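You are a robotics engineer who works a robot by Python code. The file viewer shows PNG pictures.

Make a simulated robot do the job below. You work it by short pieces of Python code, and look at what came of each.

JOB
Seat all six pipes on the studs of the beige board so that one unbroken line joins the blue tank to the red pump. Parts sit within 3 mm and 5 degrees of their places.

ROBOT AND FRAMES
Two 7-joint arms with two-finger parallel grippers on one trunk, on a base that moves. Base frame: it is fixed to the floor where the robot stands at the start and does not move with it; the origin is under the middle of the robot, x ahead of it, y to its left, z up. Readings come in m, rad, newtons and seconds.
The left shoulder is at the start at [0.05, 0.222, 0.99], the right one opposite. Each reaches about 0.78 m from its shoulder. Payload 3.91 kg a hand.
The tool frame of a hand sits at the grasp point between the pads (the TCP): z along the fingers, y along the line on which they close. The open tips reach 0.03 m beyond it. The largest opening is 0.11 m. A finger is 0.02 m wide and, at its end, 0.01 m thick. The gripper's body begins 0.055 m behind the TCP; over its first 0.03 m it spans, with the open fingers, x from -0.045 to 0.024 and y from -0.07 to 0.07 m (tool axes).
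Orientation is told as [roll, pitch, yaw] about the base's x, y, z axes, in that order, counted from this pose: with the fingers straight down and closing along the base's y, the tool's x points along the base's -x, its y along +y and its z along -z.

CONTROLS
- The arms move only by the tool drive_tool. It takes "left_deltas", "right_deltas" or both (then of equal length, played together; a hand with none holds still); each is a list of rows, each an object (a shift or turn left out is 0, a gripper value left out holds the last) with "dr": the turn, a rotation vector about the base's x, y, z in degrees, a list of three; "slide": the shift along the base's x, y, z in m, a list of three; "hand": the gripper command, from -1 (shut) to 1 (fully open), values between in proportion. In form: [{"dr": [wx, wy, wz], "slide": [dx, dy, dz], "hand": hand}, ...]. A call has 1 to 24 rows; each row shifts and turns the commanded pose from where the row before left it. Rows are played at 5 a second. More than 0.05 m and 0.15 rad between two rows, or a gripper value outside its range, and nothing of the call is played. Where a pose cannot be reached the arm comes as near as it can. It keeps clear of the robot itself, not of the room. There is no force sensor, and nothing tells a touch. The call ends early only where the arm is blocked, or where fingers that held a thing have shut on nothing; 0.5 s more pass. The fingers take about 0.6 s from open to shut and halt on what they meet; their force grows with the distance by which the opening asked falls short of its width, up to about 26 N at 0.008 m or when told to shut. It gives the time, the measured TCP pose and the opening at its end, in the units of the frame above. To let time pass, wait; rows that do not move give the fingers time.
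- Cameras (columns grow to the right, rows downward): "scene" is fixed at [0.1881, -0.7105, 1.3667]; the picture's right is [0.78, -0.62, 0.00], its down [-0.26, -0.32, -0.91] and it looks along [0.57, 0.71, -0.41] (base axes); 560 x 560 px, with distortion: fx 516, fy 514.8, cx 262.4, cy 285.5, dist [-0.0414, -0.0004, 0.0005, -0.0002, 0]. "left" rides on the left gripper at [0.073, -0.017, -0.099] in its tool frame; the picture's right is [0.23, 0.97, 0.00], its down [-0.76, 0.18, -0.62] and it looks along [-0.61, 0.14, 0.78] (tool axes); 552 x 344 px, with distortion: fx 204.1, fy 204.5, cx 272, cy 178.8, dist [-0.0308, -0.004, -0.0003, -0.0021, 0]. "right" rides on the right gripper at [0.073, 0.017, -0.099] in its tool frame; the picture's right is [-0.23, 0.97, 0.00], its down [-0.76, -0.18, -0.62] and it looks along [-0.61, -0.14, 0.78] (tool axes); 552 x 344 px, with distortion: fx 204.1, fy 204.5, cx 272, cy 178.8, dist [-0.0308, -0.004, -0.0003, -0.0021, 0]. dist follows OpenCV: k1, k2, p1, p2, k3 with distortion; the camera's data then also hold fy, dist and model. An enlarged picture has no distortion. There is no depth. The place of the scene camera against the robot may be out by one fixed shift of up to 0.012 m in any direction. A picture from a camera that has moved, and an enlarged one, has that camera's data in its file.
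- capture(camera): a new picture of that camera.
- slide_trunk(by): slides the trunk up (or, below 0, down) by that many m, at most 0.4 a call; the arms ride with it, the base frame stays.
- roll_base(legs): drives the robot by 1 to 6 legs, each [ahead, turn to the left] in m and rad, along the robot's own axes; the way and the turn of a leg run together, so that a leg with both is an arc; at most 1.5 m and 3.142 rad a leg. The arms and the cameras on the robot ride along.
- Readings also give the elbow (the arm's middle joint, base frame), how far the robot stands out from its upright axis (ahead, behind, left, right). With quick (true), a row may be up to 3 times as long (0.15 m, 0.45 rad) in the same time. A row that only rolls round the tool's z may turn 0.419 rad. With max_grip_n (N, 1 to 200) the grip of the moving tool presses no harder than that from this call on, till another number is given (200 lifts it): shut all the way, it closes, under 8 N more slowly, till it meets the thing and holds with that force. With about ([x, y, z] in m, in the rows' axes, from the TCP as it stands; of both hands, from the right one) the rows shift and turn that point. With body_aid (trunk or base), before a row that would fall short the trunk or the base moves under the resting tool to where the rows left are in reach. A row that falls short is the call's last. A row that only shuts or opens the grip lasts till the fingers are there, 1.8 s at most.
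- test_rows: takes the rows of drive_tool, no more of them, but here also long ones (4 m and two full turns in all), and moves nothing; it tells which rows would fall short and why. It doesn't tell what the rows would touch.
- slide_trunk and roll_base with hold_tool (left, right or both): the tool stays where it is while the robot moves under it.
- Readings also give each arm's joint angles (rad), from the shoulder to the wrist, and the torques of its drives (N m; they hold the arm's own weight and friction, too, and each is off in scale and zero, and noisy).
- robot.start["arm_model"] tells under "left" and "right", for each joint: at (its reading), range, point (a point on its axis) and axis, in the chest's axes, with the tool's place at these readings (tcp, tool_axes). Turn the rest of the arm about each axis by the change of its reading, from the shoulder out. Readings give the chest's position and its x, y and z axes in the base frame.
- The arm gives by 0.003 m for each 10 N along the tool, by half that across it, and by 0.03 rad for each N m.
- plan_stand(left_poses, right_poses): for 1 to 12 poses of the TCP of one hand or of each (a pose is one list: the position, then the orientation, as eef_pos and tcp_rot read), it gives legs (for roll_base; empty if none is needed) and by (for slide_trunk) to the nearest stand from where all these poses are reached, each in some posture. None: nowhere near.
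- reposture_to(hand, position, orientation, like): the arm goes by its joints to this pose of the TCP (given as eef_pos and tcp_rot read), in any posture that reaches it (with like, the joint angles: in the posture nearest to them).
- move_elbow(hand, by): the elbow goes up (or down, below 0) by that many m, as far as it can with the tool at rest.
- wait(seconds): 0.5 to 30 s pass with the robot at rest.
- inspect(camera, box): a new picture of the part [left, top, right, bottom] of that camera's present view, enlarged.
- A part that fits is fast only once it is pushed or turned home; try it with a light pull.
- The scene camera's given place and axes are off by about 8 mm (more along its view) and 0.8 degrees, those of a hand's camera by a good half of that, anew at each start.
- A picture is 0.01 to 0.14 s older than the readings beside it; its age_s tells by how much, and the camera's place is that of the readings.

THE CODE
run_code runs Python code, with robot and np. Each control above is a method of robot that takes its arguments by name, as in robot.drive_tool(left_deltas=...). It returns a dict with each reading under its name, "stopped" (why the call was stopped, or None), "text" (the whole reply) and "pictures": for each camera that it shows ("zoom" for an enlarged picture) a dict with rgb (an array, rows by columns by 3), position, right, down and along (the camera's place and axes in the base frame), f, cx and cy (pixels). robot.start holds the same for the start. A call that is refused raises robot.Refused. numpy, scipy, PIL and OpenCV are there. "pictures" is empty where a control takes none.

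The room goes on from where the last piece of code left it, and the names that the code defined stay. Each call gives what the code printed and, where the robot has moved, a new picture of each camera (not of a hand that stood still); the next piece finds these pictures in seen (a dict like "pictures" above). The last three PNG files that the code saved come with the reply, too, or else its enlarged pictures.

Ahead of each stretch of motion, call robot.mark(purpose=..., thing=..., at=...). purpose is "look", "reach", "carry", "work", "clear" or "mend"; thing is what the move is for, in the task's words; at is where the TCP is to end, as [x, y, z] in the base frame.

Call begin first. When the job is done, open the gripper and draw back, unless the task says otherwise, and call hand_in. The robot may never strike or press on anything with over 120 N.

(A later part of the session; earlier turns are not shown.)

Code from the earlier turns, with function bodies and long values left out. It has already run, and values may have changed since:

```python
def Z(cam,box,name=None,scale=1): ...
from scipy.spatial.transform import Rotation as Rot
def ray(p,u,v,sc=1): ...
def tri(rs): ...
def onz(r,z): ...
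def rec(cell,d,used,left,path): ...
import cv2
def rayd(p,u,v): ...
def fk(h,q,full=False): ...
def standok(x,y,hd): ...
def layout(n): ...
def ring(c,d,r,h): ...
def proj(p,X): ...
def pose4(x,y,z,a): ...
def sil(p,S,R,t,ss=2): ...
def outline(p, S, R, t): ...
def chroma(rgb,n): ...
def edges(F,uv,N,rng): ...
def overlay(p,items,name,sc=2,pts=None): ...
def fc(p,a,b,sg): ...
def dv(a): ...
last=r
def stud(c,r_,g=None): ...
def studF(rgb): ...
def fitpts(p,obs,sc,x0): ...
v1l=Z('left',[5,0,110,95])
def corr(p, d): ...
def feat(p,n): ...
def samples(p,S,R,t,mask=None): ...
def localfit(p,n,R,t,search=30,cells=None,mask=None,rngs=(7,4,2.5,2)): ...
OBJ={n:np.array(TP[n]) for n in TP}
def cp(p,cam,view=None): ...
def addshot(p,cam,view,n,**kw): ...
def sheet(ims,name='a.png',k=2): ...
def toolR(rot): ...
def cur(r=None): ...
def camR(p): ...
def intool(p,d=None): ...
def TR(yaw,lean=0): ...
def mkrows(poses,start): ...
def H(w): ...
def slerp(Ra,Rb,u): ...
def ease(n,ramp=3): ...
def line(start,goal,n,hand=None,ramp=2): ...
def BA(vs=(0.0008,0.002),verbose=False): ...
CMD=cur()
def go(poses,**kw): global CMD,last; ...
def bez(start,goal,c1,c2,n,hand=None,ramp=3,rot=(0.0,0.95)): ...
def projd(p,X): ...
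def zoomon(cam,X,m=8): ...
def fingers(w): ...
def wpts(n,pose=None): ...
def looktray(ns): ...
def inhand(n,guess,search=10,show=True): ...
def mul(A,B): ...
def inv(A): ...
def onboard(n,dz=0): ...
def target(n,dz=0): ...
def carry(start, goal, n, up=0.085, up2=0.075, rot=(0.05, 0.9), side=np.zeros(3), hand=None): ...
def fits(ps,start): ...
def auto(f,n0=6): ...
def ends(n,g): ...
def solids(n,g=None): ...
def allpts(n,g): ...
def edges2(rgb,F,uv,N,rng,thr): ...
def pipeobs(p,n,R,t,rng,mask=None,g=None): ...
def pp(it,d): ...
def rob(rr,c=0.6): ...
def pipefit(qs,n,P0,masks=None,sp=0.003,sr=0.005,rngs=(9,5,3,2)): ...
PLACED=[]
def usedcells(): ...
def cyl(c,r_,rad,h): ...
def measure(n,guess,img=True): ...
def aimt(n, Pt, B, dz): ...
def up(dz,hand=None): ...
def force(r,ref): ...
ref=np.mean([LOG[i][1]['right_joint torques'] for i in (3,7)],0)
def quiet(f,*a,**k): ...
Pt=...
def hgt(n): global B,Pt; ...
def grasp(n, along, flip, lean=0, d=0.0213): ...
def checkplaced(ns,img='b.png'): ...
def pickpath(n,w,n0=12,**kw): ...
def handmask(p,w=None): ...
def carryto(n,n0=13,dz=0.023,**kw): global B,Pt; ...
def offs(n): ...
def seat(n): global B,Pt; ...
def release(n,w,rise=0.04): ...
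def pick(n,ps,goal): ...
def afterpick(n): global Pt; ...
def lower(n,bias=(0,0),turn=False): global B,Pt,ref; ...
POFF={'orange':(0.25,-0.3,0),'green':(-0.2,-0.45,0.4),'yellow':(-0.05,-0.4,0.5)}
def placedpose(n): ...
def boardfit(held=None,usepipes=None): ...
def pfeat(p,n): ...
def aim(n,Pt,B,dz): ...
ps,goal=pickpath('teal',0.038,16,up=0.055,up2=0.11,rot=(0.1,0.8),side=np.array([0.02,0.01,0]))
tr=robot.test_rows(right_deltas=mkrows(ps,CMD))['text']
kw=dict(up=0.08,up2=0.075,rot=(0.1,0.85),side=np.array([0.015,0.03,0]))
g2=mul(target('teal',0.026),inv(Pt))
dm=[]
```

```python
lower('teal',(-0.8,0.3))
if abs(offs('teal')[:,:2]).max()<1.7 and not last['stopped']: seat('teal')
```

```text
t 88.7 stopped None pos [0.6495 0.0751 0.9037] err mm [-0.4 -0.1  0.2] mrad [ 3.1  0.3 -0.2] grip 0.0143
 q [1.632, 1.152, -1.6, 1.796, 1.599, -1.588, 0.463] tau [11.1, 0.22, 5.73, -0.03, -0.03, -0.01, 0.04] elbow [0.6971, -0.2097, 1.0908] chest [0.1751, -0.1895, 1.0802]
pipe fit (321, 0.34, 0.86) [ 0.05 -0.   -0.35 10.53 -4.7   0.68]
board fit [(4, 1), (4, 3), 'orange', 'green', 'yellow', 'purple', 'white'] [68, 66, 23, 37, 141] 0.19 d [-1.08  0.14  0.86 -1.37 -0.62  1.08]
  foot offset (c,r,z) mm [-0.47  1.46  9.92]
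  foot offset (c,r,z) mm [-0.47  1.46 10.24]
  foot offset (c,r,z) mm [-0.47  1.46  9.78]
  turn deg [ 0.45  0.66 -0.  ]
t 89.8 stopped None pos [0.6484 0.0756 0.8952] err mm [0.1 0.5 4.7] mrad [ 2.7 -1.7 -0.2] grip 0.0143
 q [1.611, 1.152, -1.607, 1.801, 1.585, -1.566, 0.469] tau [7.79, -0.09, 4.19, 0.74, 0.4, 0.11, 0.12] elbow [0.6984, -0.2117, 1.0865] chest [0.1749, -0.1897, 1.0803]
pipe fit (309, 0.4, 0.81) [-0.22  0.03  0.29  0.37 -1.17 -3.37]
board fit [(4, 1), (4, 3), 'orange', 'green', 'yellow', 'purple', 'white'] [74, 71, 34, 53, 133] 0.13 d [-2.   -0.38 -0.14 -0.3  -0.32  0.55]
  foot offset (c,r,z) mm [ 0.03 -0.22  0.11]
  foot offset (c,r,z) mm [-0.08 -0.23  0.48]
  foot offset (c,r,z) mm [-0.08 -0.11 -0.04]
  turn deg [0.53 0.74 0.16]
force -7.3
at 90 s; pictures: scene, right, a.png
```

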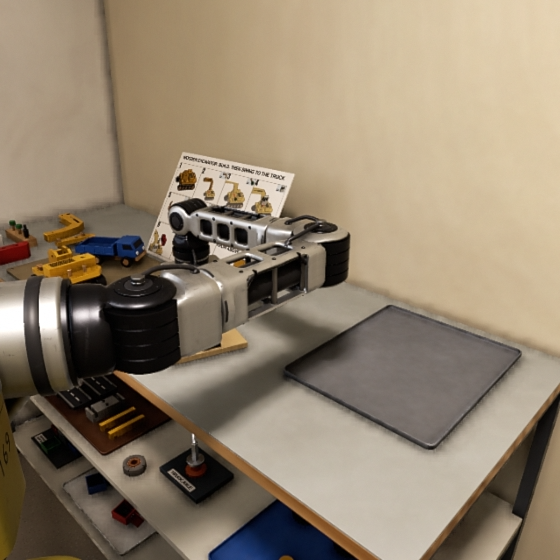

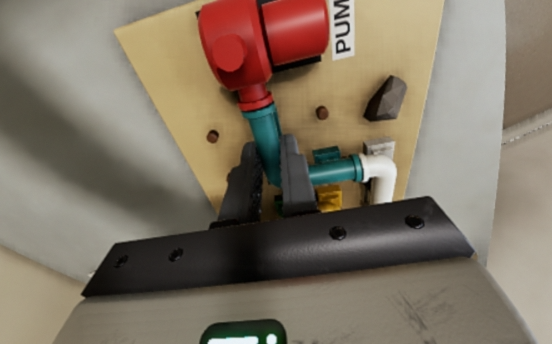

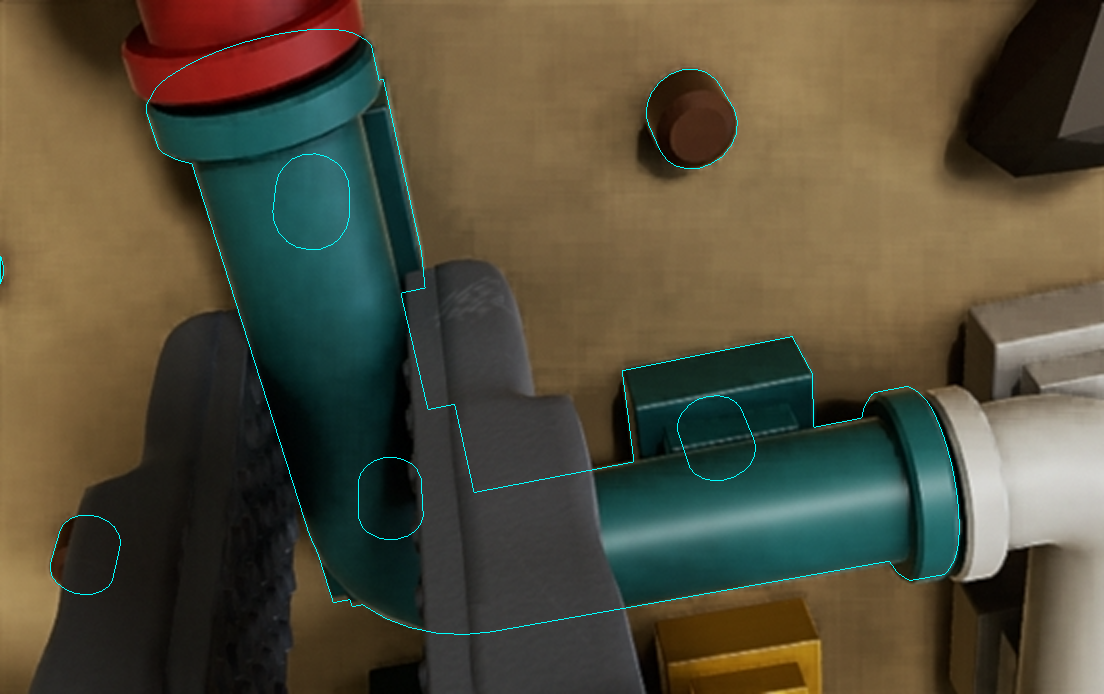

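```python
robot.mark(purpose='work',thing='teal pipe',at=cur()[1].tolist())
r=go([up(-0.004)]); print('press',round(force(r,ref),1))
a=(CMD[0],CMD[1]+[0,0,0.045]); end=np.array([0.625,0.10,1.05])
ps=[up(0.0055),up(0.0055,H(0.026)),up(0.018),up(0.045)]+[(a[0],a[1]+(end-a[1])*np.array([u*u,u*u,u]),1 if u>0.4 else None) for u in (0.3,0.58,0.82,0.96,1)]
tr=robot.test_rows(right_deltas=mkrows(ps,CMD))['text']; print(tr)
if tr.startswith('every'):
    robot.mark(purpose='clear',thing='teal pipe',at=end.tolist()); r=go(ps); PLACED.append('teal')
    checkplaced(PLACED)
    Z('right',[185,20,375,200],'a.png',2.5); Z('left',[0,0,135,130],'c.png',2.5)
```

```text
t 90.4 stopped None pos [0.6484 0.0756 0.8951] err mm [0.1 0.5 8.6] mrad [ 4.4 -3.1 -0.2] grip 0.0143
 q [1.653, 1.15, -1.66, 1.801, 1.597, -1.545, 0.468] tau [5.96, -0.82, 1.97, 0.58, 0.15, 0.54, 0.04] elbow [0.6966, -0.2103, 1.0898] chest [0.1741, -0.1899, 1.0807]
press -13.0
every row is in reach
t 92.7 stopped None pos [0.6233 0.099  1.0506] err mm [-1.7 -1.   0.6] mrad [4.6 2.  1.8] grip 0.11
 q [1.918, 0.972, -1.51, 1.63, 1.799, -1.899, 0.522] tau [12.38, -2.53, 5.64, -1.28, 0.09, -0.09, 0.11] elbow [0.6839, -0.1683, 1.1413] chest [0.1759, -0.1899, 1.0792]
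board fit [(3, 3), (4, 1), (4, 3), 'orange', 'green', 'yellow', 'purple', 'white', 'teal'] [26, 34, 32, 303, 236, 202, 270, 248, 395] 0.25 d [-1.84  0.54  1.01  0.11 -0.67 -0.77]
orange (301, 0.28, 0.9) [[0.2, -0.3, -0.1], [0.2, -0.3, -0.2]] [-0.1 -0.1  0. ]
green (287, 0.26, 0.85) [[-0.4, -0.1, 0.4], [-0.4, -0.3, 0.5]] [ 0.4 -0.2 -0.3]
yellow (269, 0.25, 0.95) [[0.0, -0.3, 0.8], [0.0, -0.4, 0.9]] [-0.1 -0.2 -0.1]
purple (266, 0.28, 0.82) [[0.2, -0.3, -0.5], [0.1, -0.3, -0.4]] [-0.2 -0.1 -0.1]
white (303, 0.56, 0.75) [[-3.3, -0.7, -4.2], [-3.3, -0.6, -4.4], [-3.3, -0.5, -4.6]] [0.1 0.2 0.1]
teal (450, 0.52, 0.81) [[0.8, -0.7, 2.1], [0.7, -0.7, 2.3], [0.7, -0.6, 2.6]] [ 0.3 -0.4  0.1]
at 93 s; pictures: scene, right, b.png, a.png, c.png
```

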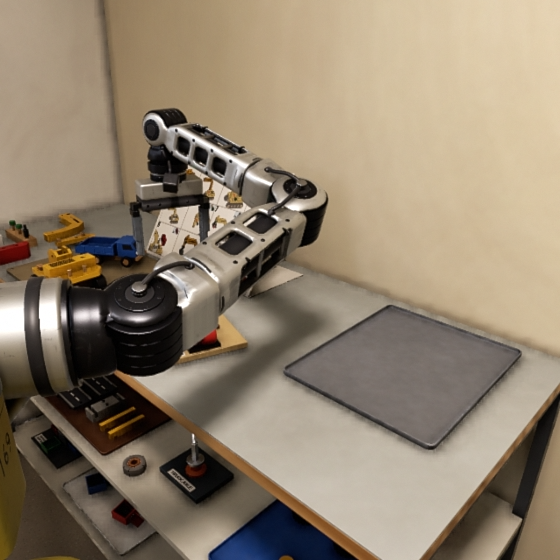

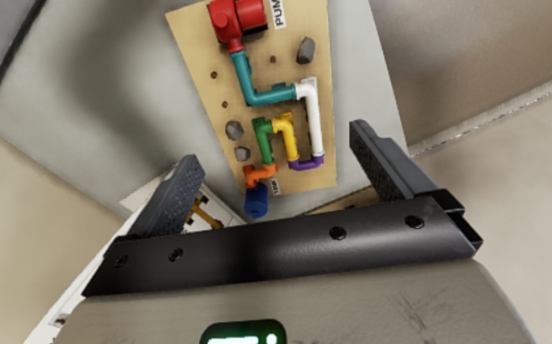

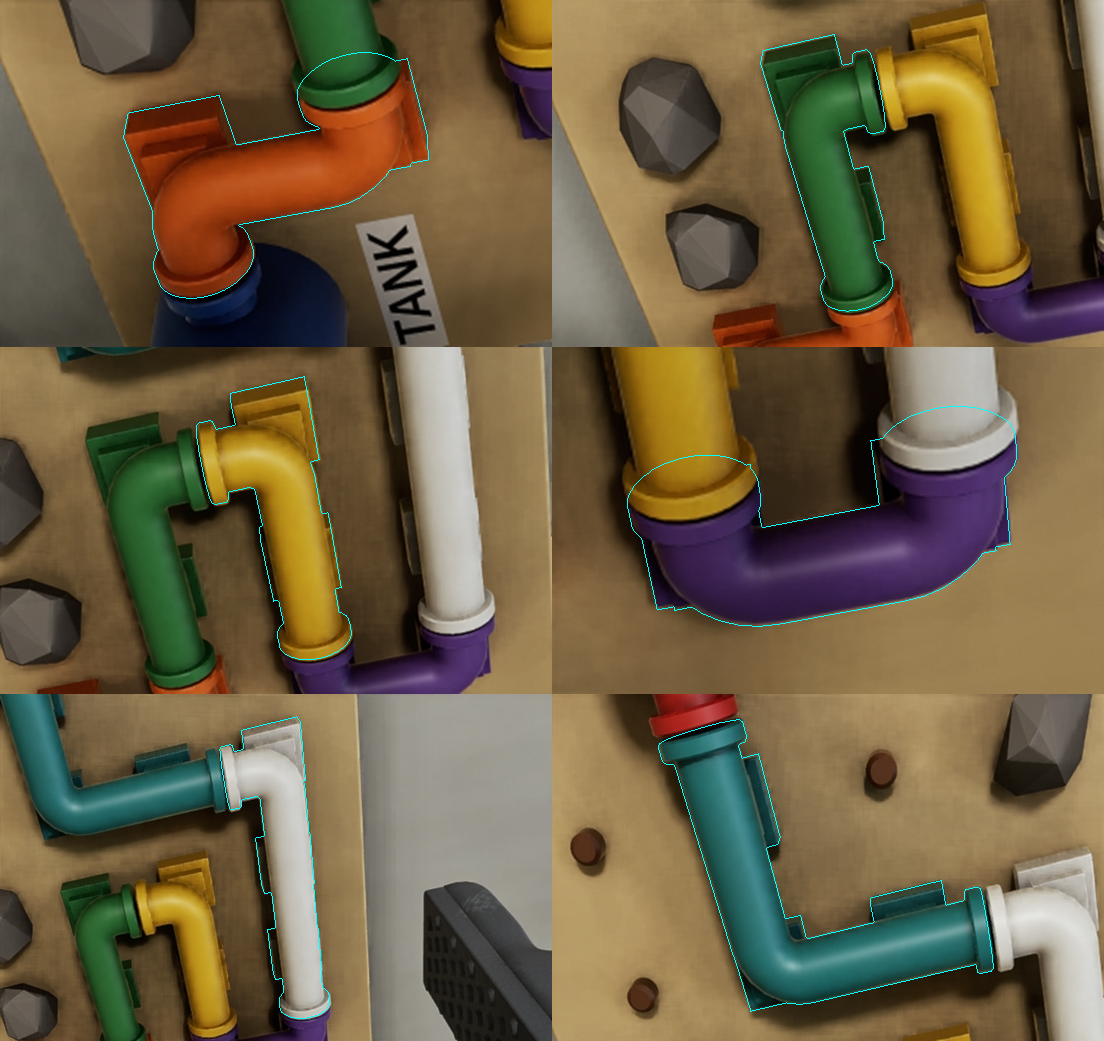

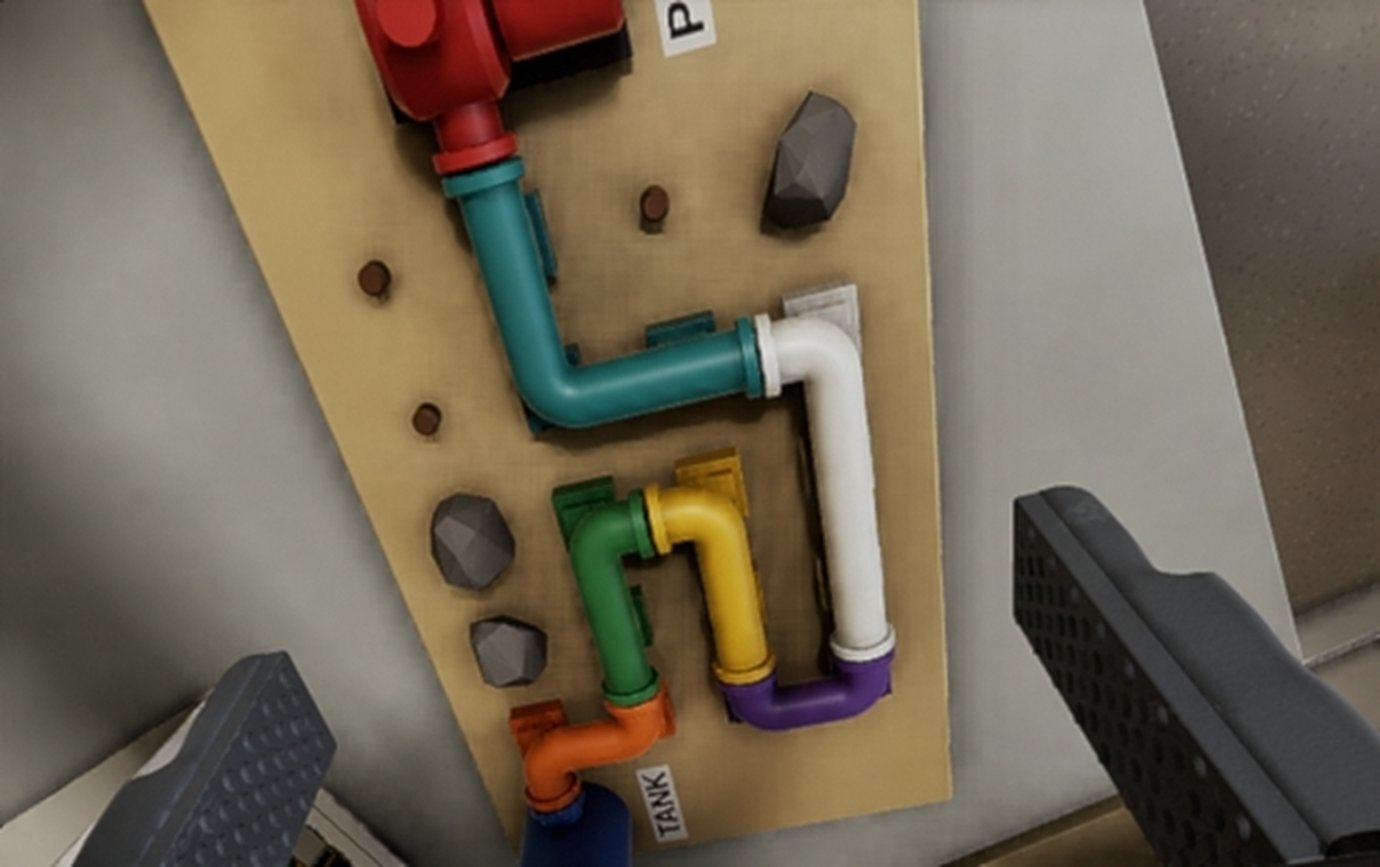

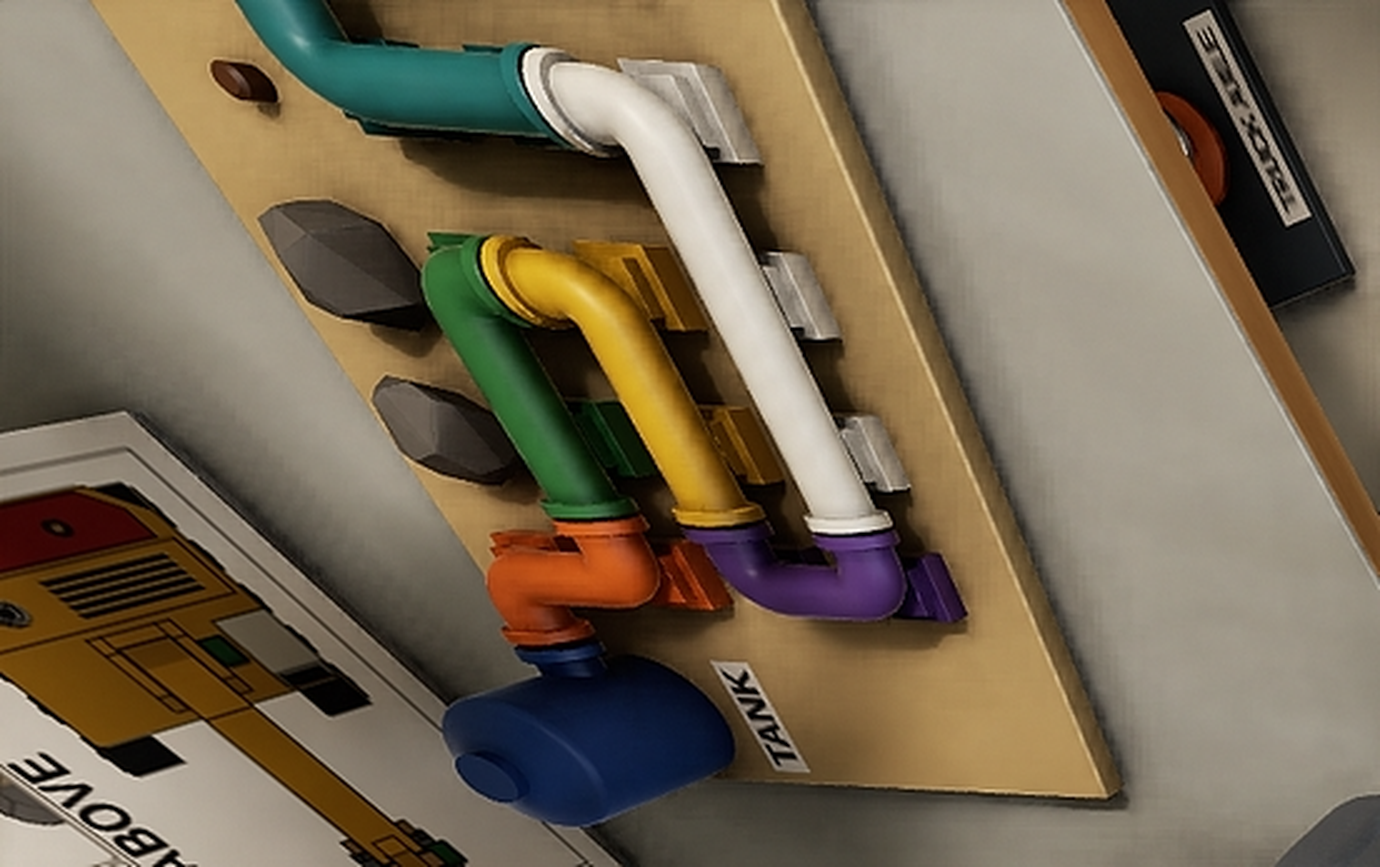

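```python
Bt=boardfit(); Bw=pose4(*OBJ['board']); TW=mul(Bw,inv(Bt))
def rworld(p):
    q=intool(p); q=dict(q); q.update(position=TW[0]@q['position']+TW[1],**{k:TW[0]@q[k] for k in('right','down','along')}); return q
def lworld(p):
    q=dict(p); q.update({k:v1l[k] for k in('position','right','down','along')}); return cp(q,'left',1)
ims=[]
for n in PLACED:
    T=target(n); qs=[rworld(zoomon('right',wpts(n,T),6)),lworld(zoomon('left',wpts(n,T),6))]
    ms=[cv2.dilate(sil(q,[X@target(m)[0].T+target(m)[1] for m in PLACED if m!=n for X in solids(m)],np.eye(3),np.zeros(3),1),np.ones((7,7),np.uint8)) for q in qs]
    o=pipefit(qs,n,T,ms,rngs=(6,4,3,2)); rel=mul(inv(Bw),o['P']); Tb=onboard(n)
    print(n,o['q'],[((rel[0]@np.r_[c,0]+rel[1]-Tb[0]@np.r_[c,0]-Tb[1])*1000).round(1).tolist() for c,_,_ in layout(n)],np.rad2deg(Rot.from_matrix(rel[0]@Tb[0].T).as_rotvec()).round(1))
    ims.append(overlay(qs[1],[(solids(n),*T)],None,1))
sheet(ims)
```

```text
board fit [(3, 3), (4, 1), (4, 3), 'orange', 'green', 'yellow', 'purple', 'white', 'teal'] [26, 34, 32, 296, 234, 205, 270, 248, 394] 0.25 d [-1.84  0.53  1.01  0.05 -0.65 -0.77]
orange (595, 0.37, 0.9) [[0.2, -0.3, -0.1], [0.4, -0.3, -0.0]] [ 0.  -0.1 -0.2]
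green (430, 0.31, 0.87) [[-0.4, -0.2, -0.1], [-0.4, -0.4, 0.1]] [ 0.4 -0.3 -0.3]
yellow (448, 0.25, 0.94) [[-0.3, -0.3, -0.1], [-0.3, -0.4, -0.1]] [-0.  -0.1 -0.2]
purple (527, 0.26, 0.9) [[0.4, -0.2, -0.2], [0.3, -0.2, -0.1]] [-0.1 -0.2 -0.1]
white (565, 0.24, 0.93) [[-0.3, -0.1, -0.1], [-0.3, 0.1, -0.1], [-0.3, 0.3, 0.0]] [ 0.2 -0.1  0.3]
teal (707, 0.49, 0.85) [[0.4, -0.4, -0.1], [0.5, -0.4, -0.5], [0.5, -0.4, -0.2]] [-0.6 -0.5 -0.1]
at 93 s; pictures: a.png
```

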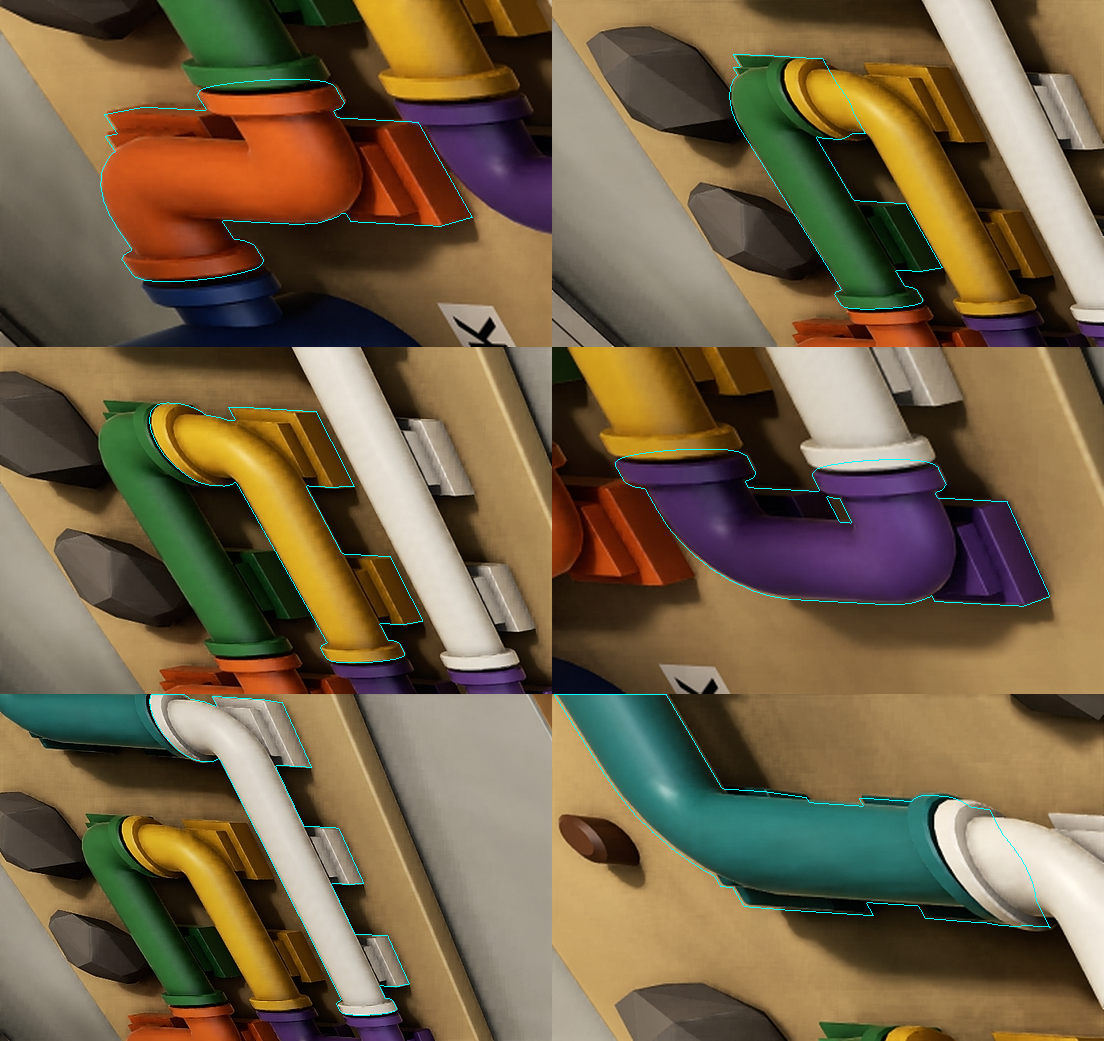

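Request:
hand_in()

```text
Handed in.
```

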